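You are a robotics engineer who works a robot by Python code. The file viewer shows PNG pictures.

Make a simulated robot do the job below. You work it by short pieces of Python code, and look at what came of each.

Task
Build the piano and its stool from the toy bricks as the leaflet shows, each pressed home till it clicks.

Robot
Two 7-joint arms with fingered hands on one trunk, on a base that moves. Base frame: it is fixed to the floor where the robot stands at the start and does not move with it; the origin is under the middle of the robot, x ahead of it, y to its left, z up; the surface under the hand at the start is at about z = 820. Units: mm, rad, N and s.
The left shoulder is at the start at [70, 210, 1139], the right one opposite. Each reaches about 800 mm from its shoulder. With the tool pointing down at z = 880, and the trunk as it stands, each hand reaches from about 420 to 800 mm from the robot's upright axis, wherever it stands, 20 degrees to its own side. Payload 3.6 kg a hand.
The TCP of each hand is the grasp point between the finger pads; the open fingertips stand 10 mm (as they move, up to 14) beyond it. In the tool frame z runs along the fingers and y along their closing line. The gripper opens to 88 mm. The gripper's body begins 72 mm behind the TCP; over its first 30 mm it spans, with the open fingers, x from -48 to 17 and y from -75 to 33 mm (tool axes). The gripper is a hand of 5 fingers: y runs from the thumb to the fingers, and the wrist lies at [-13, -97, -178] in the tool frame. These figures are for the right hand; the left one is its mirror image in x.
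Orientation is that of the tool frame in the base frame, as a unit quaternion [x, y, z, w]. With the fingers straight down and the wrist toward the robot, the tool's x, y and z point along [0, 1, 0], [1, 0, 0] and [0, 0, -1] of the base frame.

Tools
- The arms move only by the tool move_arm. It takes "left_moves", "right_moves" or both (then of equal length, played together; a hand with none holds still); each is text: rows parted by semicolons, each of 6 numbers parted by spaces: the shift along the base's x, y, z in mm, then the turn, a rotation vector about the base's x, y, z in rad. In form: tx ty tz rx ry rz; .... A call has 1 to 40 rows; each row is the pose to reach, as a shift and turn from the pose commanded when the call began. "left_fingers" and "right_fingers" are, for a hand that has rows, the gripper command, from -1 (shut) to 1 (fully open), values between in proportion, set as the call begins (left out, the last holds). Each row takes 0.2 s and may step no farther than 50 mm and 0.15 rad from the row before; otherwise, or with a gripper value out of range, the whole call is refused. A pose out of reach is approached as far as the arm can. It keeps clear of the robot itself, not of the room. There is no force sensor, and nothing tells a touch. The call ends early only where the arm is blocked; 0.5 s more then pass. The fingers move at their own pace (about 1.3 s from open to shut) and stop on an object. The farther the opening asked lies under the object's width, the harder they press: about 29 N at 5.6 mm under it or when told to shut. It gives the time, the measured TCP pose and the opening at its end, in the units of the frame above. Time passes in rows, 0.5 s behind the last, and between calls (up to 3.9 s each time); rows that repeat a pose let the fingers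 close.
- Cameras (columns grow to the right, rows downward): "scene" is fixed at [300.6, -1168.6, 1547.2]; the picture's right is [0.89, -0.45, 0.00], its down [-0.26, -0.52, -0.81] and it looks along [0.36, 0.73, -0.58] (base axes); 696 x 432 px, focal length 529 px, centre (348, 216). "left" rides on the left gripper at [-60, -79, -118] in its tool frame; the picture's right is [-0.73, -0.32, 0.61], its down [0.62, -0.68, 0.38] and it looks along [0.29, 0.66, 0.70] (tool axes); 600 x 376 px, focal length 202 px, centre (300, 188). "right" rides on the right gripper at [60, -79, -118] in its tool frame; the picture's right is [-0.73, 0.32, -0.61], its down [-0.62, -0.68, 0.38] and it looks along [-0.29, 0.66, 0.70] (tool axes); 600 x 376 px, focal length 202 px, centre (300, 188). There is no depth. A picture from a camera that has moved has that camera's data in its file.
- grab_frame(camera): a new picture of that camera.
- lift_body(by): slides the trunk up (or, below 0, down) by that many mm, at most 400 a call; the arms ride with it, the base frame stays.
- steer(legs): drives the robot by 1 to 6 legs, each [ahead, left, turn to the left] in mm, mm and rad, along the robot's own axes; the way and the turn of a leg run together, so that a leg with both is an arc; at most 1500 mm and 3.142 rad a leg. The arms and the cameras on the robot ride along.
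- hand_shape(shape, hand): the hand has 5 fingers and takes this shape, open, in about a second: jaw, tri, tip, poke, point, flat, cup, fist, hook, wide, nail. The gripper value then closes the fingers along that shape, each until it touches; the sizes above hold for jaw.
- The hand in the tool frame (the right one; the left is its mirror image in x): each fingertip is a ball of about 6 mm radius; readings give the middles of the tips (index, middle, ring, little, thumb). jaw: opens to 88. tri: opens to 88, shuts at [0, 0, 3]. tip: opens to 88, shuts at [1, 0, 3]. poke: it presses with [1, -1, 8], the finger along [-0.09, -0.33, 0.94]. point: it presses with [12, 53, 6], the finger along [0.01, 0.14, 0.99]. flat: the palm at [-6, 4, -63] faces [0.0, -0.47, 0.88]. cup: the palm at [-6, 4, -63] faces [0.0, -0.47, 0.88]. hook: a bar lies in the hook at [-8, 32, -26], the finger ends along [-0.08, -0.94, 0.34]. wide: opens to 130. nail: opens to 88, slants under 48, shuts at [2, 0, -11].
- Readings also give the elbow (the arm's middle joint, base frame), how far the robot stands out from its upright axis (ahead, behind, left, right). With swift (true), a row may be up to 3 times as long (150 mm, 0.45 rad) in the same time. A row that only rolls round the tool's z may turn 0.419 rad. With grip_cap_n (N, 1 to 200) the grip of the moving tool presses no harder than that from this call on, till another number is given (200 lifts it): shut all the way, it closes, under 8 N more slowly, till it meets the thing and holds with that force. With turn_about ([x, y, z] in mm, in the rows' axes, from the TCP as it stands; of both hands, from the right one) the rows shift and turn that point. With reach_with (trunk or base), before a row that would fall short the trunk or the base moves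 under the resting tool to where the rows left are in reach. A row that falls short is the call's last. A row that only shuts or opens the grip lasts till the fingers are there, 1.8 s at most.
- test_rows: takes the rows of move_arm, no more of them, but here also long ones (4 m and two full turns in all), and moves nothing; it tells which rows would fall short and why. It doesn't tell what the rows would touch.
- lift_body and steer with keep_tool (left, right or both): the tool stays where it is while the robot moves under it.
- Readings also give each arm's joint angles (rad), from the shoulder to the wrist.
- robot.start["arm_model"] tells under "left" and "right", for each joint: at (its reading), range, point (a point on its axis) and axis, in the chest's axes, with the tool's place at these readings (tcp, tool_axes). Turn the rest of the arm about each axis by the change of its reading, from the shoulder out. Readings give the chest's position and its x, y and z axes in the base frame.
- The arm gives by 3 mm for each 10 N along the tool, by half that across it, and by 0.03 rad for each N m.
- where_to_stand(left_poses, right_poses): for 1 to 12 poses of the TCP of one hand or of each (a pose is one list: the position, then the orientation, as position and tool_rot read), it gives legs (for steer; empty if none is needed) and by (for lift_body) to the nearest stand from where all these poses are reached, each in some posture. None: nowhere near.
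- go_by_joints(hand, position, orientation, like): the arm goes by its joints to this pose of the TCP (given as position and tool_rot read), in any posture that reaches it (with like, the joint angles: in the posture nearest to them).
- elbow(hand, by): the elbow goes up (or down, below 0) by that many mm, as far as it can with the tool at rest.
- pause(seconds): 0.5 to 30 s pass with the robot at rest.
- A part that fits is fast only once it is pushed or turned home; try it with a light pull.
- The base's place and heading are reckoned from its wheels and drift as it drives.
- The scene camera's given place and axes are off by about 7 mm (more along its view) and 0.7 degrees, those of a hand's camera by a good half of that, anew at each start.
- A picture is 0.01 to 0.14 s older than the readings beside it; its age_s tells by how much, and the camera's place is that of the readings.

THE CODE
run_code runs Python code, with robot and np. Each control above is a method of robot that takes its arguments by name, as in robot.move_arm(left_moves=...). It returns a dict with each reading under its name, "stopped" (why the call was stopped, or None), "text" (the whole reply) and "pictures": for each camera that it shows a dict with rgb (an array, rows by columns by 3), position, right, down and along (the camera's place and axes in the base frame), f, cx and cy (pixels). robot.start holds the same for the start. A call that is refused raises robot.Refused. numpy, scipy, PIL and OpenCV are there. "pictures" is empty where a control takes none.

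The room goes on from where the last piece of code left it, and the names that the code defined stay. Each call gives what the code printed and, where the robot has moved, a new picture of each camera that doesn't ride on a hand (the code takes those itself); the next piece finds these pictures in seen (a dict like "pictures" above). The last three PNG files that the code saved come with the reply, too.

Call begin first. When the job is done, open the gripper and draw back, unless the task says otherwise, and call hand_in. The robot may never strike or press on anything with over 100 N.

Request:
begin()

```text
The code runs in /workdir/runs/start0.
clock: 0.0
left_position: [565.5, 64.8, 1041.1]
left_tool_rot: [0.707, 0.707, 0.0, -0.001]
left_grip_width: 87.9
left_shape: jaw
left_fingertips: [[-4.4, 49.1, 2.3], [9.5, 49.2, 2.4], [22.8, 50.0, -0.5], [36.5, 48.7, -15.8], [0.1, -50.0, 1.5]]
left_joint angles: [1.791, 0.541, -1.592, 1.772, 1.159, -1.414, 1.267]
left_elbow: [340.7, 341.4, 1198.8]
right_position: [483.6, -308.6, 1148.4]
right_tool_rot: [0.707, 0.707, -0.001, 0.0]
right_grip_width: 87.5
right_shape: jaw
right_fingertips: [[5.4, 49.0, 1.8], [-9.4, 49.6, 2.9], [-22.8, 50.0, -0.5], [-36.2, 48.1, -16.1], [-0.1, -50.4, 1.5]]
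right_joint angles: [-0.168, 2.155, 0.461, 1.962, 1.805, -1.035, 0.686]
right_elbow: [127.8, -455.1, 1310.3]
trunk travel left (down, up): [-675.0, 265.0]
robot x, y, heading: [3.2, -0.9, 0.0]
stands out: [628.0, 267.0, 403.0, 539.0]
chest position: [2.3, -1.3, 1138.8]
chest axes: [[1.0, 0.0, -0.0026], [0.0, 1.0, 0.0008], [0.0026, -0.0008, 1.0]]
at 0 s; pictures: scene
```

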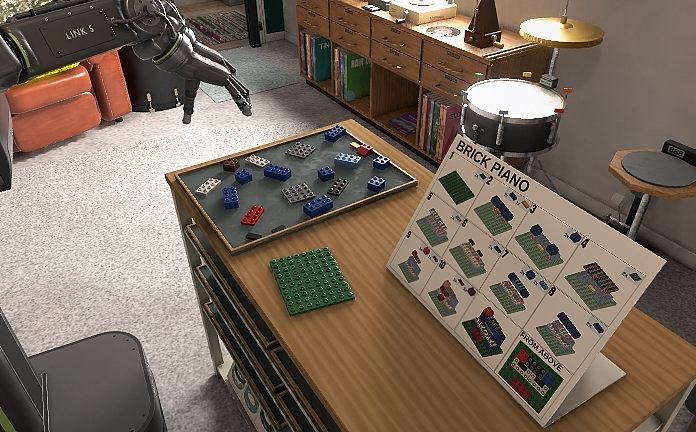

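```python
import numpy as np, cv2, time
from PIL import Image
print(robot.start.keys())
print(robot.start['arm_model'])
for c in ['scene','left','right']:
    r=robot.grab_frame(camera=c)
    p=r['pictures'][c]
    print(c,{k:v for k,v in p.items() if k!='rgb'})
    Image.fromarray(p['rgb']).resize((p['rgb'].shape[1]*2,p['rgb'].shape[0]*2),Image.LANCZOS).save(c+'.png')
print(r['text'])
```

```text
dict_keys(['stopped', 'text', 'clock', 'left_position', 'left_tool_rot', 'left_grip_width', 'left_shape', 'left_fingertips', 'left_joint angles', 'left_elbow', 'right_position', 'right_tool_rot', 'right_grip_width', 'right_shape', 'right_fingertips', 'right_joint angles', 'right_elbow', 'trunk travel left (down, up)', 'robot x, y, heading', 'stands out', 'chest position', 'chest axes', 'pictures', 'arm_model'])
{'left': {'at': [1.79036, 0.54123, -1.59157, 1.77064, 1.15942, -1.41302, 1.26641], 'range': [[-1.15192, 2.96706], [-0.40143, 2.56563], [-2.56563, 2.56563], [0.03491, 2.51327], [-2.86234, 2.86234], [-1.41372, 1.41372], [-3.00197, 3.00197]], 'point': [[67.0, 143.3, 0.2], [67.0, 211.2, 0.2], [143.9, 258.6, 17.5], [338.2, 344.3, 60.7], [395.8, 266.3, 71.7], [461.4, 79.7, 82.5], [494.7, 79.7, 38.7]], 'axis': [[0.0, -1.0, 0.0008], [-0.2203, 0.0008, 0.9754], [-0.836, -0.5153, -0.1884], [0.2098, 0.0171, -0.9776], [-0.3309, 0.9421, -0.0546], [-0.7594, -0.3001, -0.5773], [-0.6053, 0.0003, 0.796]], 'slides': [False, False, False, False, False, False, False], 'tcp': [559.0, 67.1, -94.9], 'tool_axes': [[-0.0002, 1.0, -0.0005], [1.0, 0.0002, 0.0043], [0.0043, -0.0005, -1.0]]}, 'right': {'at': [-0.16685, 2.15513, 0.46094, 1.96227, 1.80467, -1.03428, 0.68591], 'range': [[-1.15192, 2.96706], [-0.40143, 2.56563], [-2.56563, 2.56563], [0.03491, 2.51327], [-2.86234, 2.86234], [-1.41372, 1.41372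], [-3.00197, 3.00197]], 'point': [[67.0, -141.5, 0.4], [67.0, -209.4, 0.5], [75.3, -286.1, 50.6], [122.2, -458.0, 174.0], [213.2, -426.9, 190.6], [379.2, -319.0, 189.6], [412.5, -319.0, 145.8]], 'axis': [[0.0, -1.0, 0.0008], [-0.9865, 0.0001, 0.1635], [0.0902, -0.8337, 0.5449], [-0.3166, 0.4947, 0.8093], [0.8384, 0.545, -0.0052], [0.5049, -0.7732, 0.3838], [0.6049, -0.0002, -0.7963]], 'slides': [False, False, False, False, False, False, False], 'tcp': [476.8, -306.4, 12.2], 'tool_axes': [[-0.0007, 1.0, -0.0007], [1.0, 0.0007, 0.0039], [0.0039, -0.0007, -1.0]]}}
scene {'position': array([  300.6, -1168.6,  1547.2]), 'right': array([ 0.8941, -0.4478,  0.    ]), 'down': array([-0.2595, -0.5182, -0.815 ]), 'along': array([ 0.3649,  0.7287, -0.5795]), 'f': 529.2, 'cx': 348.0, 'cy': 216.0, 'age_s': 0.047}
left {'position': array([ 485.7,    4.4, 1160.4]), 'right': array([-0.3218, -0.7263, -0.6074]), 'down': array([-0.6817,  0.6229, -0.3836]), 'along': array([ 0.657 ,  0.2906, -0.6956]), 'f': 201.8, 'cx': 300.0, 'cy': 188.0, 'age_s': 0.032}
right {'position': array([ 403.3, -249.2, 1266.4]), 'right': array([ 0.3225, -0.726 ,  0.6073]), 'down': array([-0.682 , -0.6232, -0.3829]), 'along': array([ 0.6564, -0.2907, -0.6961]), 'f': 201.8, 'cx': 300.0, 'cy': 188.0, 'age_s': 0.039}
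taken
at 0 s; pictures: scene.png, left.png, right.png
```

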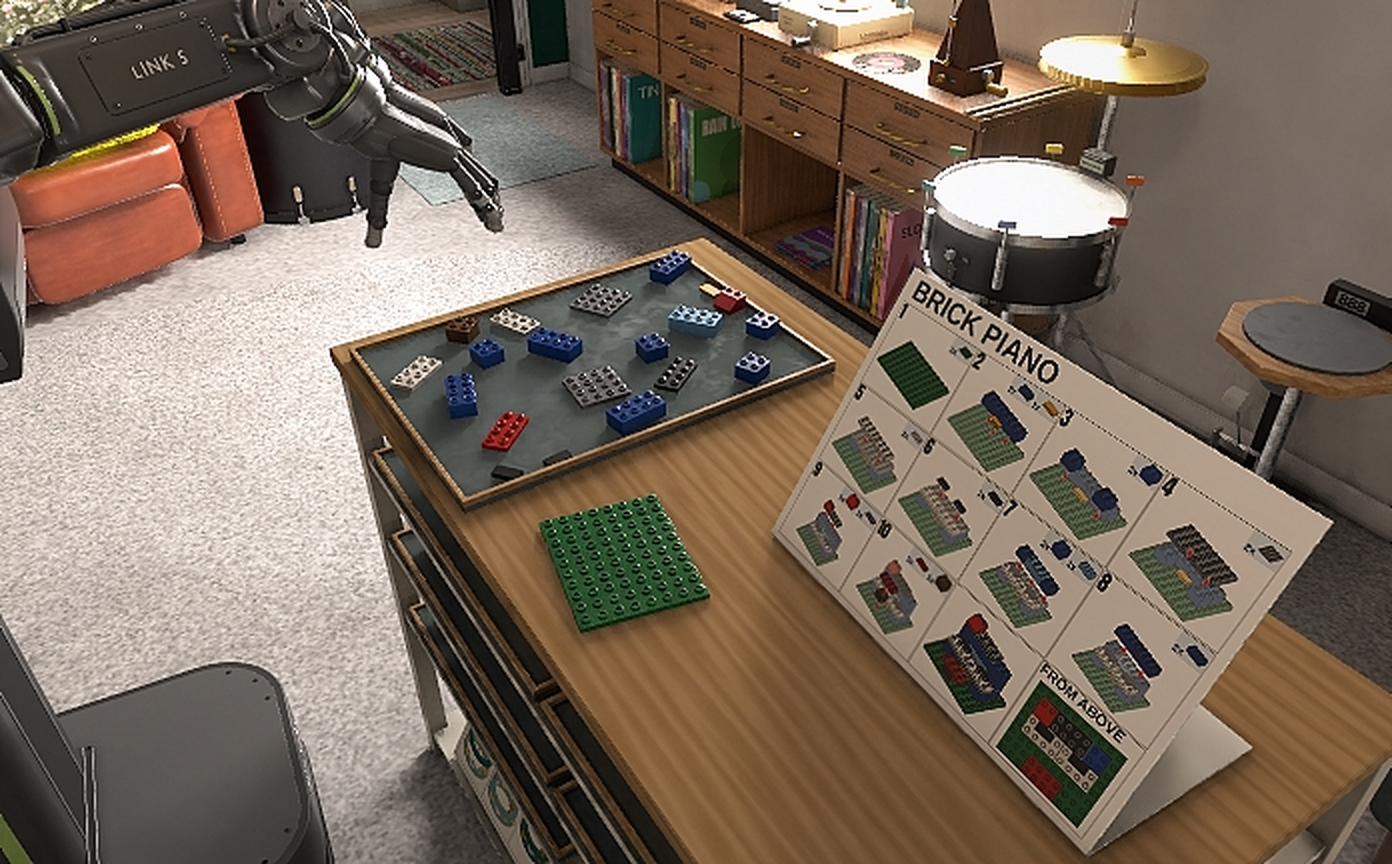

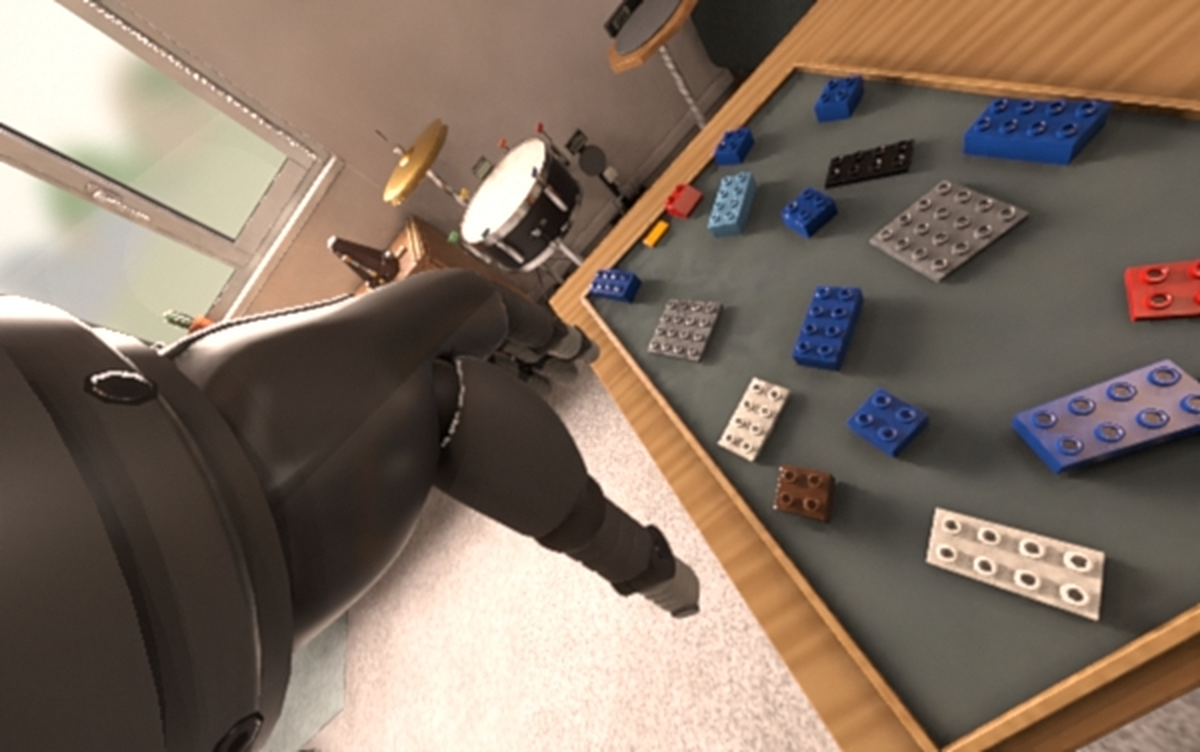

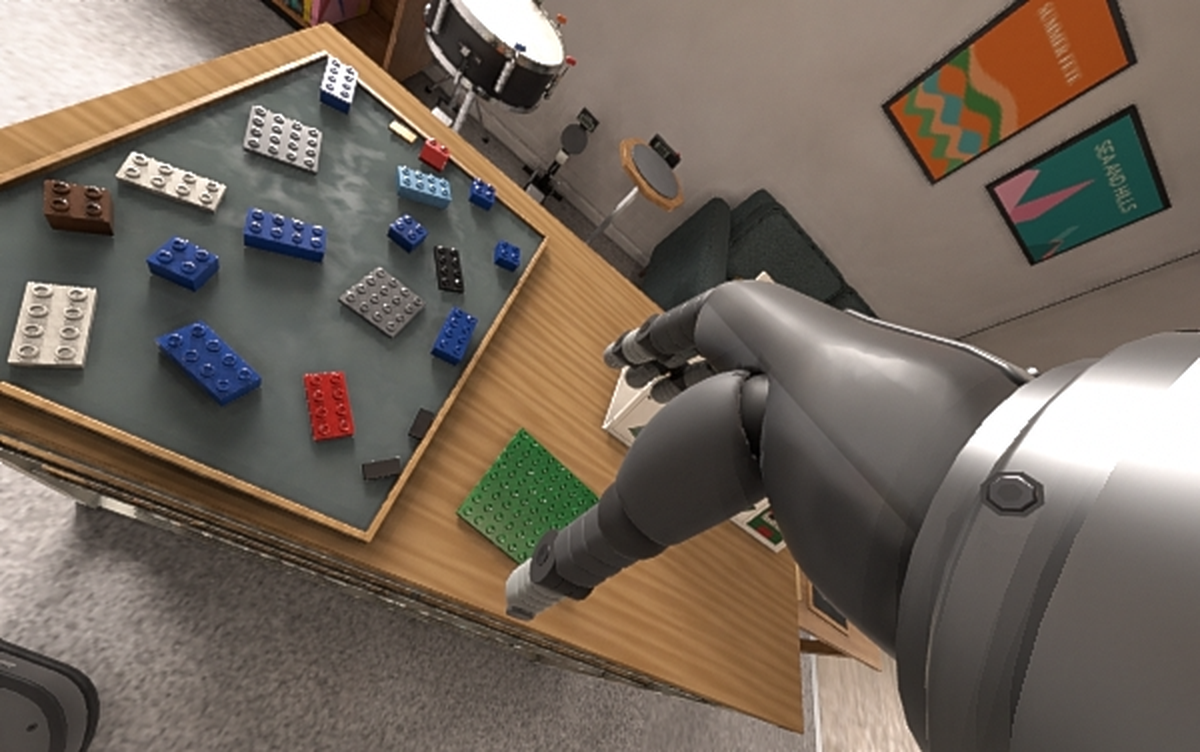

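```python
from scipy.spatial.transform import Rotation as Rot
np.set_printoptions(precision=3,suppress=True,linewidth=150)
def ray(p,u,v):
    d=np.array(p['along'])+np.array(p['right'])*(u-p['cx'])/p['f']+np.array(p['down'])*(v-p['cy'])/p['f']
    return np.array(p['position'],float),d/np.linalg.norm(d)
def onz(p,u,v,z):
    o,d=ray(p,u,v); return o+d*(z-o[2])/d[2]
def proj(p,X):
    X=np.asarray(X,float)-np.array(p['position'])
    z=X@np.array(p['along'])
    return np.stack([p['cx']+p['f']*(X@np.array(p['right']))/z,p['cy']+p['f']*(X@np.array(p['down']))/z],-1)
def tri(obs):
    A=np.zeros((3,3));b=np.zeros(3)
    for p,u,v in obs:
        o,d=ray(p,u,v);M=np.eye(3)-np.outer(d,d);A+=M;b+=M@o
    X=np.linalg.solve(A,b)
    return X,[np.linalg.norm(np.cross(X-ray(p,u,v)[0],ray(p,u,v)[1])) for p,u,v in obs]
def grab(c): return robot.grab_frame(camera=c)['pictures'][c]
S0=grab('scene');L0=grab('left');R0=grab('right')
print('plate corner', tri([(S0,540/2,521/2),(R0,458/2,512/2)]), tri([(S0,654/2,494/2),(R0,523/2,428/2)]))
print('tray corner', tri([(S0,465/2,500/2),(R0,372/2,538/2)]),tri([(S0,834/2,362/2),(R0,547/2,236/2),(L0,795/2,65/2)]))
print('tray corner', tri([(S0,354/2,350/2),(L0,940/2,752/2)]),tri([(S0,688/2,250/2),(R0,327/2,52/2),(L0,584/2,297/2)]))
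for n,(u,v) in dict(p1=(540,521),p2=(654,494),p3=(709,597),p4=(583,630),lf1=(775,535),lf2=(1088,852),foot=(1251,748),t1=(332,350),t2=(705,238),t3=(1392,700),t4=(690,864)).items():
    print(n,onz(S0,u/2,v/2,820))
im=Image.fromarray(S0['rgb']).crop((380,125,680,430)).resize((1500,1525),Image.BICUBIC);im.save('a.png')
```

```text
plate corner (array([ 531.271, -349.67 ,  840.758]), [np.float64(0.3151714258257698), np.float64(0.315171425825699)]) (array([ 653.468, -363.764,  842.067]), [np.float64(0.3315792680567919), np.float64(0.33157926805712273)])
tray corner (array([ 471.176, -294.569,  851.138]), [np.float64(1.8874850748656724), np.float64(1.8874850748656526)]) (array([ 955.191, -238.182,  849.427]), [np.float64(5.3643600846834145), np.float64(2.487937810597311), np.float64(5.744790057218121)])
tray corner (array([433.135,  56.055, 853.846]), [np.float64(3.7828710249976294), np.float64(3.7828710249978186)]) (array([921.606, 114.206, 849.888]), [np.float64(13.60203789276265), np.float64(4.389992087230969), np.float64(11.354194706990624)])
p1 [ 537.708 -325.711  820.   ]
p2 [ 664.893 -338.365  820.   ]
p3 [ 645.828 -507.414  820.   ]
p4 [ 520.057 -493.458  820.   ]
lf1 [ 749.167 -456.817  820.   ]
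lf2 [ 778.256 -880.903  820.   ]
foot [ 968.974 -868.85   820.   ]
t1 [409.76  131.078 820.   ]
t2 [1010.815  217.576  820.   ]
t3 [1121.519 -888.207  820.   ]
t4 [ 503.028 -754.255  820.   ]
at 0 s; pictures: a.png
```

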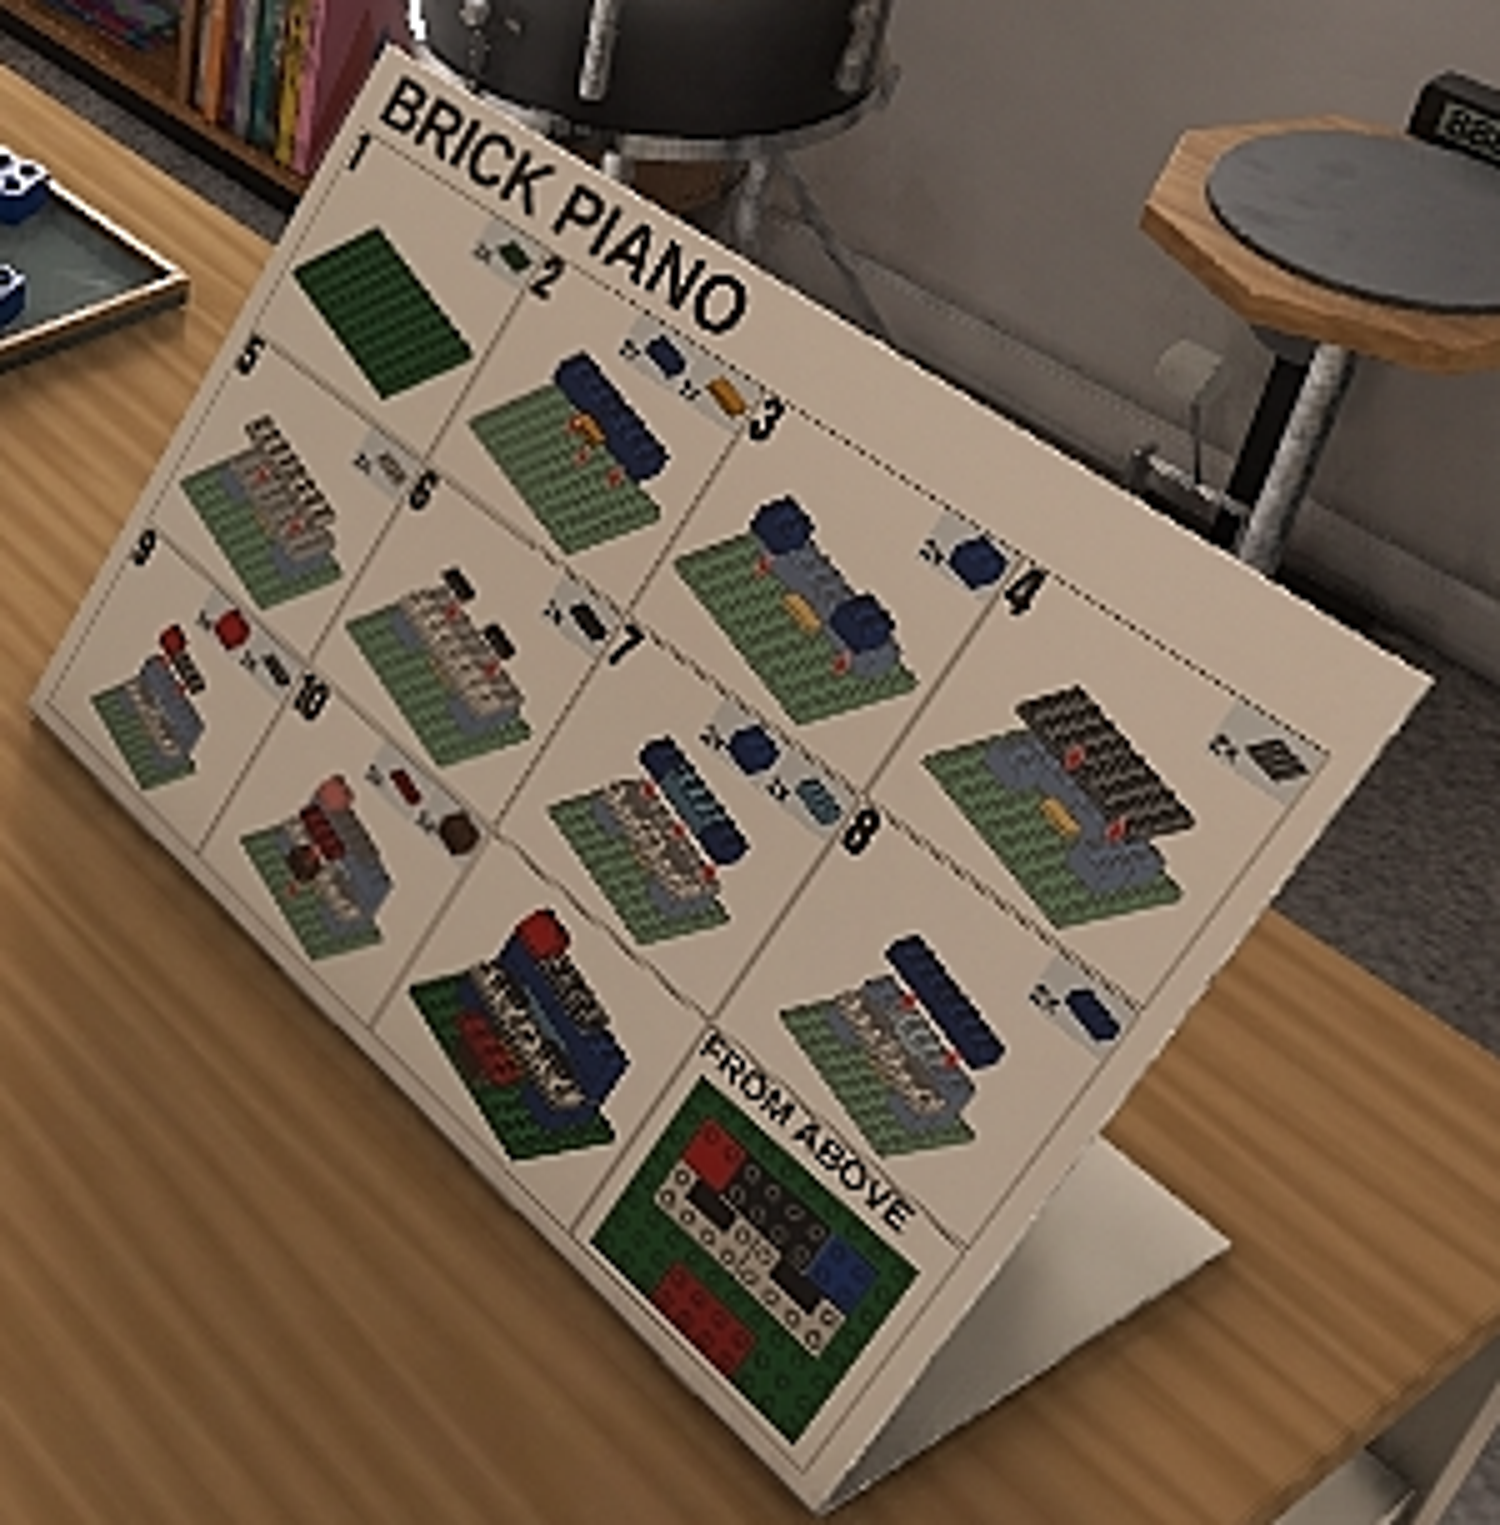

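```python
print('TL',tri([(S0,918/2,268/2),(R0,765/2,272/2)]))
print('BL',tri([(S0,775/2,535/2),(R0,601/2,427/2)]))
print('BR',tri([(S0,1088/2,852/2),(R0,778/2,552/2)]))
print('table corner',tri([(S0,705/2,238/2),(R0,322/2,24/2),(L0,550/2,300/2)]))
RD=Rot.from_matrix(np.array([[0,1,0],[1,0,0],[0,0,-1.]]).T)
def toolR(r,h): return Rot.from_quat(r[h+'_tool_rot'])
r=robot.grab_frame(camera='right'); print(r.keys())
CAM={}
for h,p in (('left',L0),('right',R0)):
    Rt=toolR(robot.start,h); 
    Rc=np.array([p['right'],p['down'],p['along']]).T
    print(h,Rt.inv().apply(p['position']-np.array(robot.start[h+'_position'])),Rt.as_matrix().T@Rc)
    CAM[h]=(Rt.inv().apply(p['position']-np.array(robot.start[h+'_position'])),Rot.from_matrix(Rt.as_matrix().T@Rc))
print(robot.start['right_position'],robot.start['right_tool_rot'],type(robot.start['right_position']))
```

```text
TL (array([ 885.826, -461.459, 1095.344]), [np.float64(3.5931983132118366), np.float64(3.5931983132120746)])
BL (array([ 740.988, -467.669,  829.91 ]), [np.float64(1.7687210404208087), np.float64(1.7687210404208837)])
BR (array([ 766.552, -887.608,  836.304]), [np.float64(0.8341654515718278), np.float64(0.8341654515717966)])
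table corner (array([977.259, 164.305, 839.142]), [np.float64(10.744171332471264), np.float64(7.1173165213497676), np.float64(5.730552495027321)])
dict_keys(['stopped', 'text', 'taken', 'pictures'])
left [ -60.231  -79.969 -119.272] [[-0.727  0.622  0.29 ]
 [-0.321 -0.681  0.658]
 [ 0.607  0.385  0.695]]
right [  59.233  -80.467 -117.97 ] [[-0.727 -0.623 -0.29 ]
 [ 0.322 -0.681  0.657]
 [-0.607  0.385  0.696]]
[483.6, -308.6, 1148.4] [0.707, 0.707, -0.001, 0.0] <class 'list'>
at 0 s; pictures: none, as the robot has not moved
```

```python
ST=dict(robot.start)
def upd(r):
    for k,v in r.items():
        if k not in('pictures',): ST[k]=v
    if r.get('stopped'): print('STOPPED:',r['stopped'])
    return r
def pos(h): return np.array(ST[h+'_position'],float)
def rot(h): return Rot.from_quat(ST[h+'_tool_rot'])
def rows_txt(rows): return '; '.join(' '.join('%.4f'%x for x in r) for r in rows)
def mk_rows(dp,dr,step=30,astep=0.1,hold=0):
    dp=np.array(dp,float);dr=np.array(dr,float)
    n=max(1,int(np.ceil(max(np.linalg.norm(dp)/step,np.linalg.norm(dr)/astep))))
    rows=[np.r_[dp*i/n,dr*i/n] for i in range(1,n+1)]
    return rows+[rows[-1]]*hold
def rel(h,dp=(0,0,0),dr=(0,0,0),step=30,astep=0.1,hold=0,fing=None,**kw):
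    rows=mk_rows(dp,dr,step,astep,hold)
    a={h+'_moves':rows_txt(rows)}
    if fing is not None:a[h+'_fingers']=float(fing)
    return upd(robot.move_arm(**a,**kw))
def goto(h,P=None,R=None,step=30,astep=0.1,hold=0,fing=None,test=False,**kw):
    dp=np.zeros(3) if P is None else np.array(P,float)-pos(h)
    dr=np.zeros(3) if R is None else (R*rot(h).inv()).as_rotvec()
    if test:
        return robot.test_rows(**{h+'_moves':rows_txt(mk_rows(dp,dr,50,0.15)[:40])})['text']
    r=rel(h,dp,dr,step,astep,hold,fing,**kw)
    if P is not None and np.linalg.norm(pos(h)-P)>4: print('off target',pos(h)-P, r['text'][:300])
    return r
def Rz(deg): return Rot.from_euler('z',deg,degrees=True)
def Ry(deg): return Rot.from_euler('y',deg,degrees=True)
def Rx(deg): return Rot.from_euler('x',deg,degrees=True)
def save(p,name,s=2,box=None):
    im=Image.fromarray(p['rgb'] if isinstance(p,dict) else p)
    if box: im=im.crop(box)
    im.resize((int(im.width*s),int(im.height*s)),Image.BICUBIC).save(name)
r=upd(robot.steer(legs=[[0,-330,0]]))
print(r['text'])
R1=grab('right');save(R1,'r.png')
```

```text
clock: 2.7
left_position: [565.0, -264.7, 1041.2]
left_tool_rot: [0.709, 0.705, 0.001, -0.002]
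left_grip_width: 87.9
left_shape: jaw
left_fingertips: [[-4.4, 49.1, 2.3], [9.5, 49.2, 2.4], [22.8, 50.0, -0.5], [36.5, 48.7, -15.8], [0.1, -50.0, 1.5]]
left_joint angles: [1.791, 0.539, -1.592, 1.77, 1.161, -1.414, 1.265]
left_elbow: [341.5, 15.0, 1198.0]
right_position: [481.0, -637.1, 1147.8]
right_tool_rot: [0.709, 0.706, 0.001, -0.002]
right_grip_width: 87.5
right_shape: jaw
right_fingertips: [[5.4, 49.0, 1.8], [-9.4, 49.6, 2.9], [-22.8, 50.0, -0.5], [-36.2, 48.1, -16.1], [-0.1, -50.4, 1.5]]
right_joint angles: [-0.168, 2.154, 0.461, 1.962, 1.806, -1.035, 0.686]
right_elbow: [123.6, -784.8, 1312.1]
trunk travel left (down, up): [-675.0, 265.0]
robot x, y, heading: [-1.2, -323.4, -0.008]
stands out: [629.0, 267.0, 402.0, 540.0]
chest position: [2.9, -328.0, 1139.3]
chest axes: [[1.0, -0.0059, -0.0026], [0.0059, 1.0, 0.0015], [0.0026, -0.0015, 1.0]]
at 3 s; pictures: scene, r.png
```

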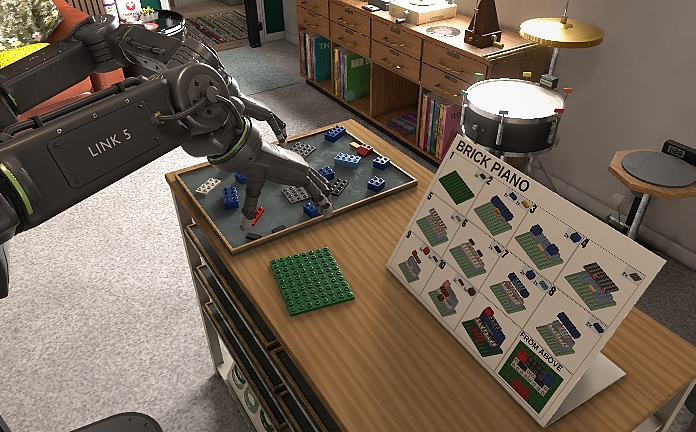

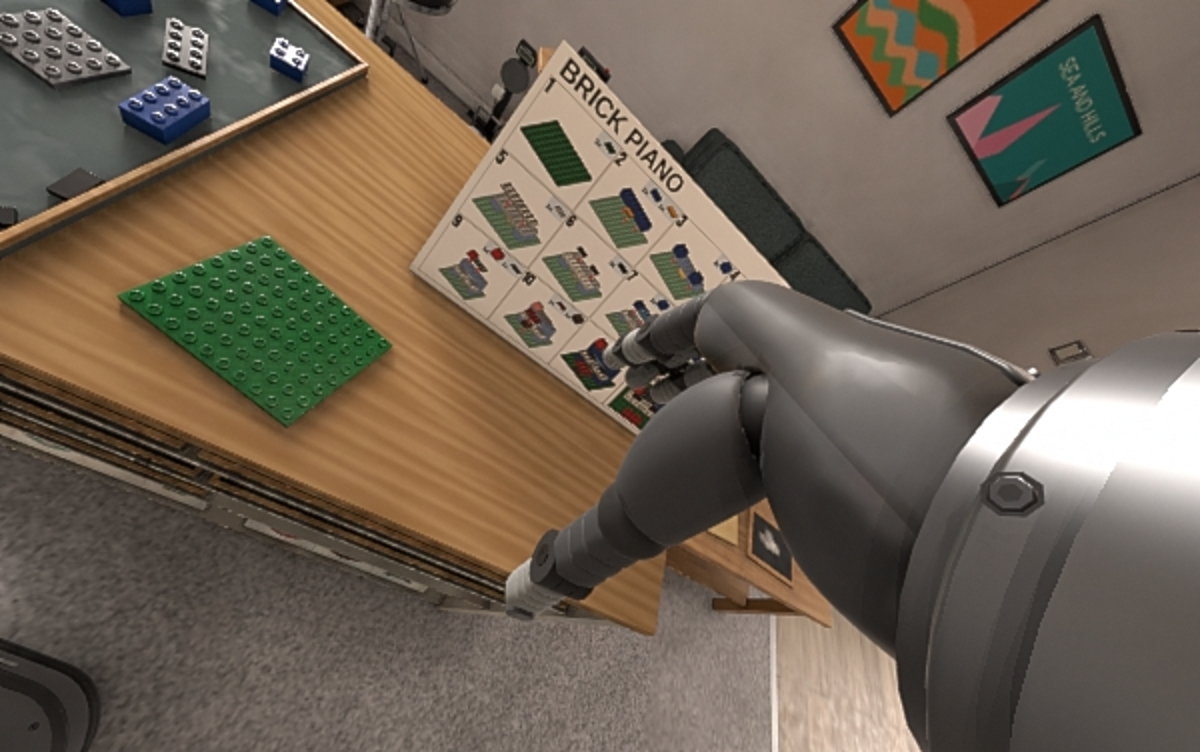

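```python
print('TL',tri([(S0,918/2,268/2),(R1,563/2,40/2),(R0,765/2,272/2)]))
print('BL',tri([(S0,775/2,535/2),(R1,411/2,270/2),(R0,601/2,427/2)]))
BL=np.array([741,-468,831.]);BR=np.array([767,-888,833.]);TL=np.array([886,-459,1095.])
eu=(BR-BL);eu[2]=0;W=np.linalg.norm(eu);eu/=W
ev=TL-BL;ev-=eu*(ev@eu);H=np.linalg.norm(ev);ev/=H
en=np.cross(eu,ev);print(W,H,eu,ev,en)
def campose(h,P,R):
    Rc=(R*CAM[h][1]).as_matrix()
    return dict(position=P+R.apply(CAM[h][0]),right=Rc[:,0],down=Rc[:,1],along=Rc[:,2],f=201.8,cx=300.,cy=188.)
handpts=np.array([[x,y,z] for x in(-48,20) for y in(-57,62) for z in(-109,9)]+[[-13+a,-97+b,-178+c] for a in(-50,50) for b in(-50,50) for c in (-50,50)]+[[60+a,-79+b,-118+c] for a in(-25,25) for b in(-25,25) for c in (-25,25)],float)
poly=np.array([[245,290],[300,230],[295,170],[360,135],[600,150],[600,376],[440,376],[400,280],[260,315]],np.float32)
from scipy.optimize import minimize
def panel(u0,u1,v0,v1): return np.array([BL+eu*u+ev*v for u in (u0,u1) for v in (v0,v1)])
def cost(x,pts):
    P=x[:3];R=Rot.from_rotvec(x[3:]/100)*RD
    c=campose('right',P,R);hp=P+R.apply(handpts)
    pen=np.maximum(0,35-(hp-BL)@en).sum()+np.maximum(0,875-hp[:,2]).sum()
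    if ((pts-c['position'])@c['along']).min()<20: return 1e4
    uv=proj(c,pts)
    pen+=np.maximum(0,10-uv).sum()+np.maximum(0,uv-[590,366]).sum()
    for q in list(uv)+[(uv[i]+uv[j])/2 for i in range(4) for j in range(i)]: pen+=max(0,cv2.pointPolygonTest(poly,(float(q[0]),float(q[1])),True))
    m=pts.mean(0);J=np.array([proj(c,m+eu)-proj(c,m),proj(c,m+ev)-proj(c,m)])
    s=np.linalg.svd(J)[1]
    return -100*s[1]+pen+0.004*(x[3:]@x[3:])
def viewpose(pts):
    best=None
    for k in range(6):
        x0=np.r_[pts.mean(0)+en*130+[0,-90,0]+np.random.randn(3)*20,np.array([0,-20,-40])+np.random.randn(3)*15]
        o=minimize(cost,x0,args=(pts,),method='Powell',options=dict(maxfev=3000))
        if best is None or o.fun<best.fun:best=o
    return best.x[:3],Rot.from_rotvec(best.x[3:]/100)*RD,best.fun,best.x[3:]
VP=viewpose(panel(110,210,180,265));print(VP[0],VP[2:])
print(goto('right',VP[0],VP[1],test=True))
```

```text
TL (array([ 885.395, -460.546, 1093.234]), [np.float64(5.470549749772101), np.float64(4.080850387711854), np.float64(2.260991466964026)])
BL (array([ 740.711, -469.081,  829.111]), [np.float64(2.905693199168616), np.float64(2.634183206548739), np.float64(1.4424836757893391)])
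420.80399237649823 301.3337011276215 [ 0.062 -0.998  0.   ] [0.481 0.03  0.876] [-0.874 -0.054  0.482]
[ 786.148 -715.073 1045.401] (np.float64(-122.42485602571311), array([-10.748, -49.202, -48.257]))
right hand would fall short: row 7 (row 7: joint 1, 2 at its end (1 is at the shoulder); short by 25.0 mm and 0.052 rad; another posture of the arm reaches the last pose; with reach_with the robot looks for a place from which the rows are in reach)
right fingertips at the last pose, as now bent (base frame): [[826.0, -731.0, 1068.0], [820.0, -744.0, 1068.0], [812.0, -756.0, 1070.0], [798.0, -763.0, 1083.0], [747.0, -694.0, 1022.0]]
at 3 s; pictures: scene
```

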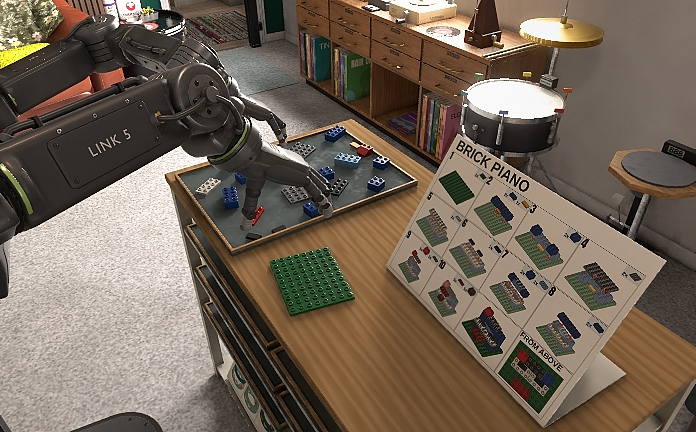

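```python
AM=robot.start['arm_model']
def fk(h,q,full=False):
    m=AM[h];R=np.eye(3);t=np.zeros(3);pts=[];axs=[]
    for i in range(7):
        a=np.array(m['axis'][i]);a/=np.linalg.norm(a);p=np.array(m['point'][i])
        pts.append(R@p+t);axs.append(R@a)
        Ri=Rot.from_rotvec(a*(q[i]-m['at'][i])).as_matrix()
        t=R@(p-Ri@p)+t;R=R@Ri
    P=R@np.array(m['tcp'])+t;Rt=R@np.array(m['tool_axes']).T
    return (P,Rt,np.array(pts),np.array(axs)) if full else (P,Rt)
def chest(): return np.array(ST['chest position']),np.array(ST['chest axes']).T
c,Rc=chest()
for h in('left','right'):
    P,Rt=fk(h,ST[h+'_joint angles']);print(c+Rc@P,pos(h))
from scipy.optimize import least_squares
def ik(h,P,R,q0=None,ch=None,n=8,seed=0):
    c,Rc=chest() if ch is None else ch
    Pl=Rc.T@(np.array(P)-c);Rl=Rc.T@R.as_matrix()
    rg=np.array(AM[h]['range']);mid=rg.mean(1);half=(rg[:,1]-rg[:,0])/2
    def f(q):
        p,r=fk(h,q)
        return np.r_[(p-Pl),300*Rot.from_matrix(r@Rl.T).as_rotvec(),2*((q-mid)/half)**3]
    out=[];rs=np.random.RandomState(seed)
    for k in range(n):
        x0=np.clip(q0,rg[:,0]+.01,rg[:,1]-.01) if (q0 is not None and k==0) else mid+half*rs.uniform(-.7,.7,7)
        o=least_squares(f,x0,bounds=(rg[:,0],rg[:,1]),max_nfev=60)
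        e=np.linalg.norm(o.fun[:6]);mg=(half-abs(o.x-mid)).min()
        el=c+Rc@fk(h,o.x,True)[2][3]
        out.append((round(e,1),round(mg,2),o.x,el))
    out.sort(key=lambda a:(a[0]>1,-a[1]))
    return out
for dz in (0,150):
  for o in ik('right',VP[0],VP[1],ST['right_joint angles'],ch=(c+[0,0,dz],Rc))[:4]: print(dz,o)
for dz in (-100,0,100,200):
  for o in ik('right',[590,-430,850],Rz(-6)*RD,ST['right_joint angles'],ch=(c+[0,0,dz],Rc))[:3]: print(dz,o)
```

```text
[ 561.633 -264.757 1042.984] [ 565.  -264.7 1041.2]
[ 477.752 -637.26  1149.187] [ 481.  -637.1 1147.8]
0 (np.float64(0.0), np.float64(0.53), array([ 1.462,  0.567, -1.218,  0.82 ,  0.452, -0.888,  0.968]), array([ 340.77 , -680.959, 1119.373]))
0 (np.float64(0.0), np.float64(0.52), array([ 1.724,  0.57 , -1.892,  0.82 , -2.339,  0.751, -1.916]), array([ 339.18 , -681.647, 1171.843]))
0 (np.float64(0.0), np.float64(0.49), array([ 1.367,  0.524, -0.952,  0.82 ,  0.307, -0.924,  0.855]), array([ 343.025, -672.283, 1099.622]))
0 (np.float64(0.0), np.float64(0.46), array([ 1.225,  0.362, -0.395,  0.82 , -0.026, -0.954,  0.589]), array([ 350.774, -637.623, 1065.922]))
150 (np.float64(0.0), np.float64(0.59), array([ 1.134,  0.419, -0.851,  0.624,  0.026, -0.655,  1.041]), array([ 338.176, -643.926, 1184.237]))
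150 (np.float64(0.0), np.float64(0.59), array([ 1.134,  0.418, -0.851,  0.624,  0.026, -0.655,  1.041]), array([ 338.175, -643.921, 1184.231]))
150 (np.float64(0.0), np.float64(0.59), array([ 1.09 ,  0.375, -0.645,  0.624, -0.081, -0.654,  0.939]), array([ 337.628, -635.364, 1174.946]))
150 (np.float64(0.0), np.float64(0.59), array([ 1.042,  0.288, -0.316,  0.624, -0.257, -0.636,  0.771]), array([ 338.348, -617.819, 1163.583]))
-100 (np.float64(0.0), np.float64(0.35), array([ 1.917,  0.495, -2.072,  1.708, -1.991,  1.059, -1.653]), array([ 338.02 , -662.564, 1121.804]))
-100 (np.float64(0.0), np.float64(0.32), array([ 1.877,  0.513, -2.016,  1.709,  1.125, -1.096,  1.469]), array([ 338.826, -667.034, 1111.673]))
-100 (np.float64(0.0), np.float64(0.32), array([ 1.877,  0.513, -2.016,  1.709,  1.125, -1.096,  1.469]), array([ 338.826, -667.032, 1111.676]))
0 (np.float64(0.0), np.float64(0.38), array([ 1.648,  0.484, -2.034,  1.64 , -2.251,  1.029, -1.562]), array([ 351.738, -659.145, 1147.985]))
0 (np.float64(0.0), np.float64(0.32), array([ 1.568,  0.514, -1.921,  1.64 ,  0.848, -1.09 ,  1.52 ]), array([ 348.372, -666.544, 1128.317]))
0 (np.float64(0.0), np.float64(0.32), array([ 1.568,  0.514, -1.921,  1.64 ,  0.848, -1.09 ,  1.52 ]), array([ 348.373, -666.544, 1128.317]))
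100 (np.float64(0.0), np.float64(0.39), array([ 1.368,  0.435, -1.969,  1.456, -2.471,  0.959, -1.537]), array([ 349.291, -644.438, 1169.931]))
100 (np.float64(0.0), np.float64(0.36), array([ 1.196,  0.478, -1.704,  1.456,  0.576, -1.058,  1.443]), array([ 332.357, -654.698, 1130.954]))
100 (np.float64(0.0), np.float64(0.36), array([ 1.196,  0.478, -1.704,  1.456,  0.576, -1.058,  1.443]), array([ 332.36 , -654.698, 1130.96 ]))
200 (np.float64(0.0), np.float64(0.49), array([ 0.794,  0.329, -1.301,  1.129,  0.27 , -0.927,  1.21 ]), array([ 287.072, -611.451, 1134.81 ]))
200 (np.float64(0.0), np.float64(0.49), array([ 0.794,  0.329, -1.301,  1.129,  0.27 , -0.927,  1.21 ]), array([ 287.071, -611.45 , 1134.809]))
200 (np.float64(0.0), np.float64(0.49), array([ 0.794,  0.329, -1.301,  1.129,  0.27 , -0.927,  1.21 ]), array([ 287.076, -611.453, 1134.816]))
at 3 s; pictures: none, as the robot has not moved
```

```python
upd(robot.lift_body(by=150))
P=np.array([660,-680,1100.]);R=VP[1]
o=ik('right',P,R,[1.134,0.419,-0.851,0.624,0.026,-0.655,1.041],n=1)[0];print(o)
r=upd(robot.go_by_joints(hand='right',position=list(P),orientation=list(R.as_quat()),like=list(o[2])))
print(r['text'])
R2=grab('right');save(R2,'r.png')
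```

```text
(np.float64(0.0), np.float64(0.25), array([ 1.333,  0.972, -1.491,  1.659,  0.276, -1.159,  1.514]), array([ 260.801, -773.022, 1244.227]))
clock: 8.8
left_position: [564.6, -264.6, 1190.3]
left_tool_rot: [0.709, 0.705, 0.0, -0.001]
left_grip_width: 87.9
left_shape: jaw
left_fingertips: [[-4.4, 49.1, 2.3], [9.5, 49.2, 2.4], [22.8, 50.0, -0.5], [36.5, 48.7, -15.8], [0.1, -50.0, 1.5]]
left_joint angles: [1.787, 0.541, -1.587, 1.775, 1.157, -1.419, 1.267]
left_elbow: [342.0, 17.1, 1348.6]
right_position: [658.6, -679.9, 1099.2]
right_tool_rot: [0.832, 0.498, 0.133, 0.205]
right_grip_width: 87.8
right_shape: jaw
right_fingertips: [[5.4, 49.0, 1.8], [-9.4, 49.6, 2.9], [-22.8, 50.0, -0.5], [-36.2, 48.1, -16.1], [-0.1, -50.4, 1.5]]
right_joint angles: [1.253, 0.969, -1.379, 1.674, 0.258, -1.185, 1.466]
right_elbow: [256.9, -774.4, 1233.3]
trunk travel left (down, up): [-825.0, 115.0]
robot x, y, heading: [-1.2, -323.3, -0.008]
stands out: [714.0, 267.0, 403.0, 518.0]
chest position: [3.6, -326.9, 1289.4]
chest axes: [[1.0, -0.0057, -0.0032], [0.0057, 1.0, 0.0008], [0.0032, -0.0008, 1.0]]
at 9 s; pictures: scene, r.png
```

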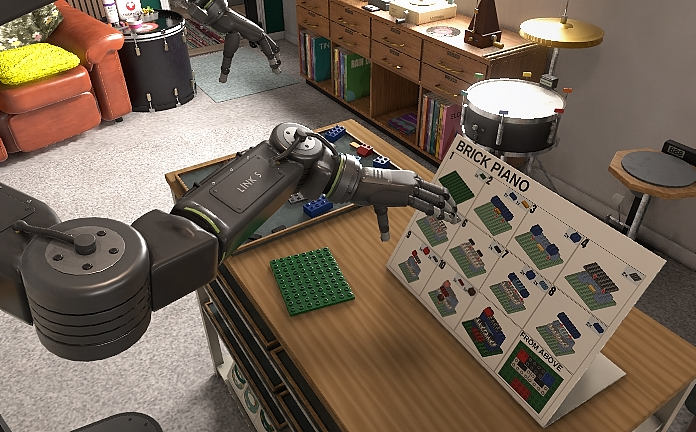

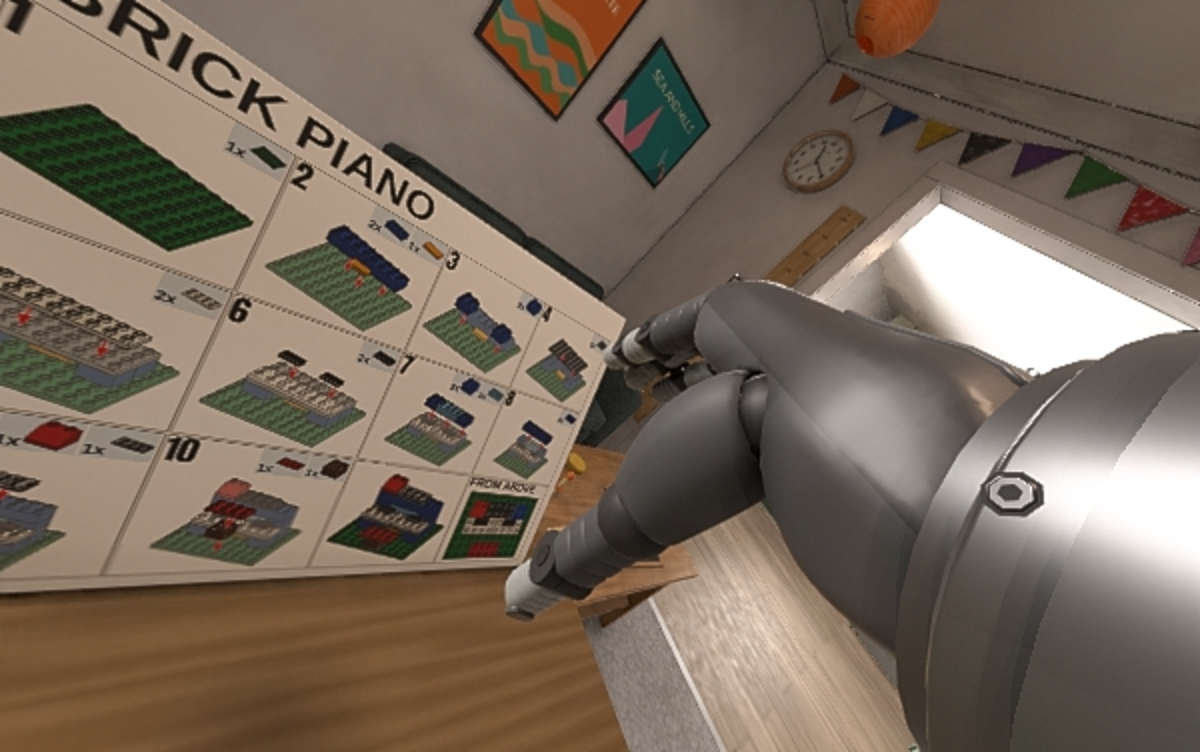

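```python
def rectify(p,O,e1,e2,u0,u1,v0,v1,s):
    U,V=np.meshgrid(np.arange(u0,u1,1/s),np.arange(v1,v0,-1/s))
    X=O+U[...,None]*e1+V[...,None]*e2
    uv=proj(p,X.reshape(-1,3)).reshape(U.shape+(2,)).astype(np.float32)-0.5
    return cv2.remap(p['rgb'],uv[...,0],uv[...,1],cv2.INTER_CUBIC)
def bright(im,g=0.7): return (255*(np.clip(im/200.,0,1))**g).astype(np.uint8)
save(bright(rectify(R2,BL,eu,ev,-10,430,-10,310,3)),'a.png',1)
print(goto('right',VP[0],VP[1],test=True))
goto('right',VP[0],VP[1])
LP={}
LP[2]=grab('right');save(LP[2],'r.png')
save(bright(rectify(LP[2],BL,eu,ev,90,230,165,280,10)),'b.png',1)
```

```text
every row is in reach
right fingertips at the last pose, as now bent (base frame): [[828.0, -732.0, 1068.0], [823.0, -745.0, 1068.0], [815.0, -756.0, 1070.0], [801.0, -764.0, 1083.0], [749.0, -695.0, 1021.0]]
at 10 s; pictures: scene, a.png, r.png, b.png
```

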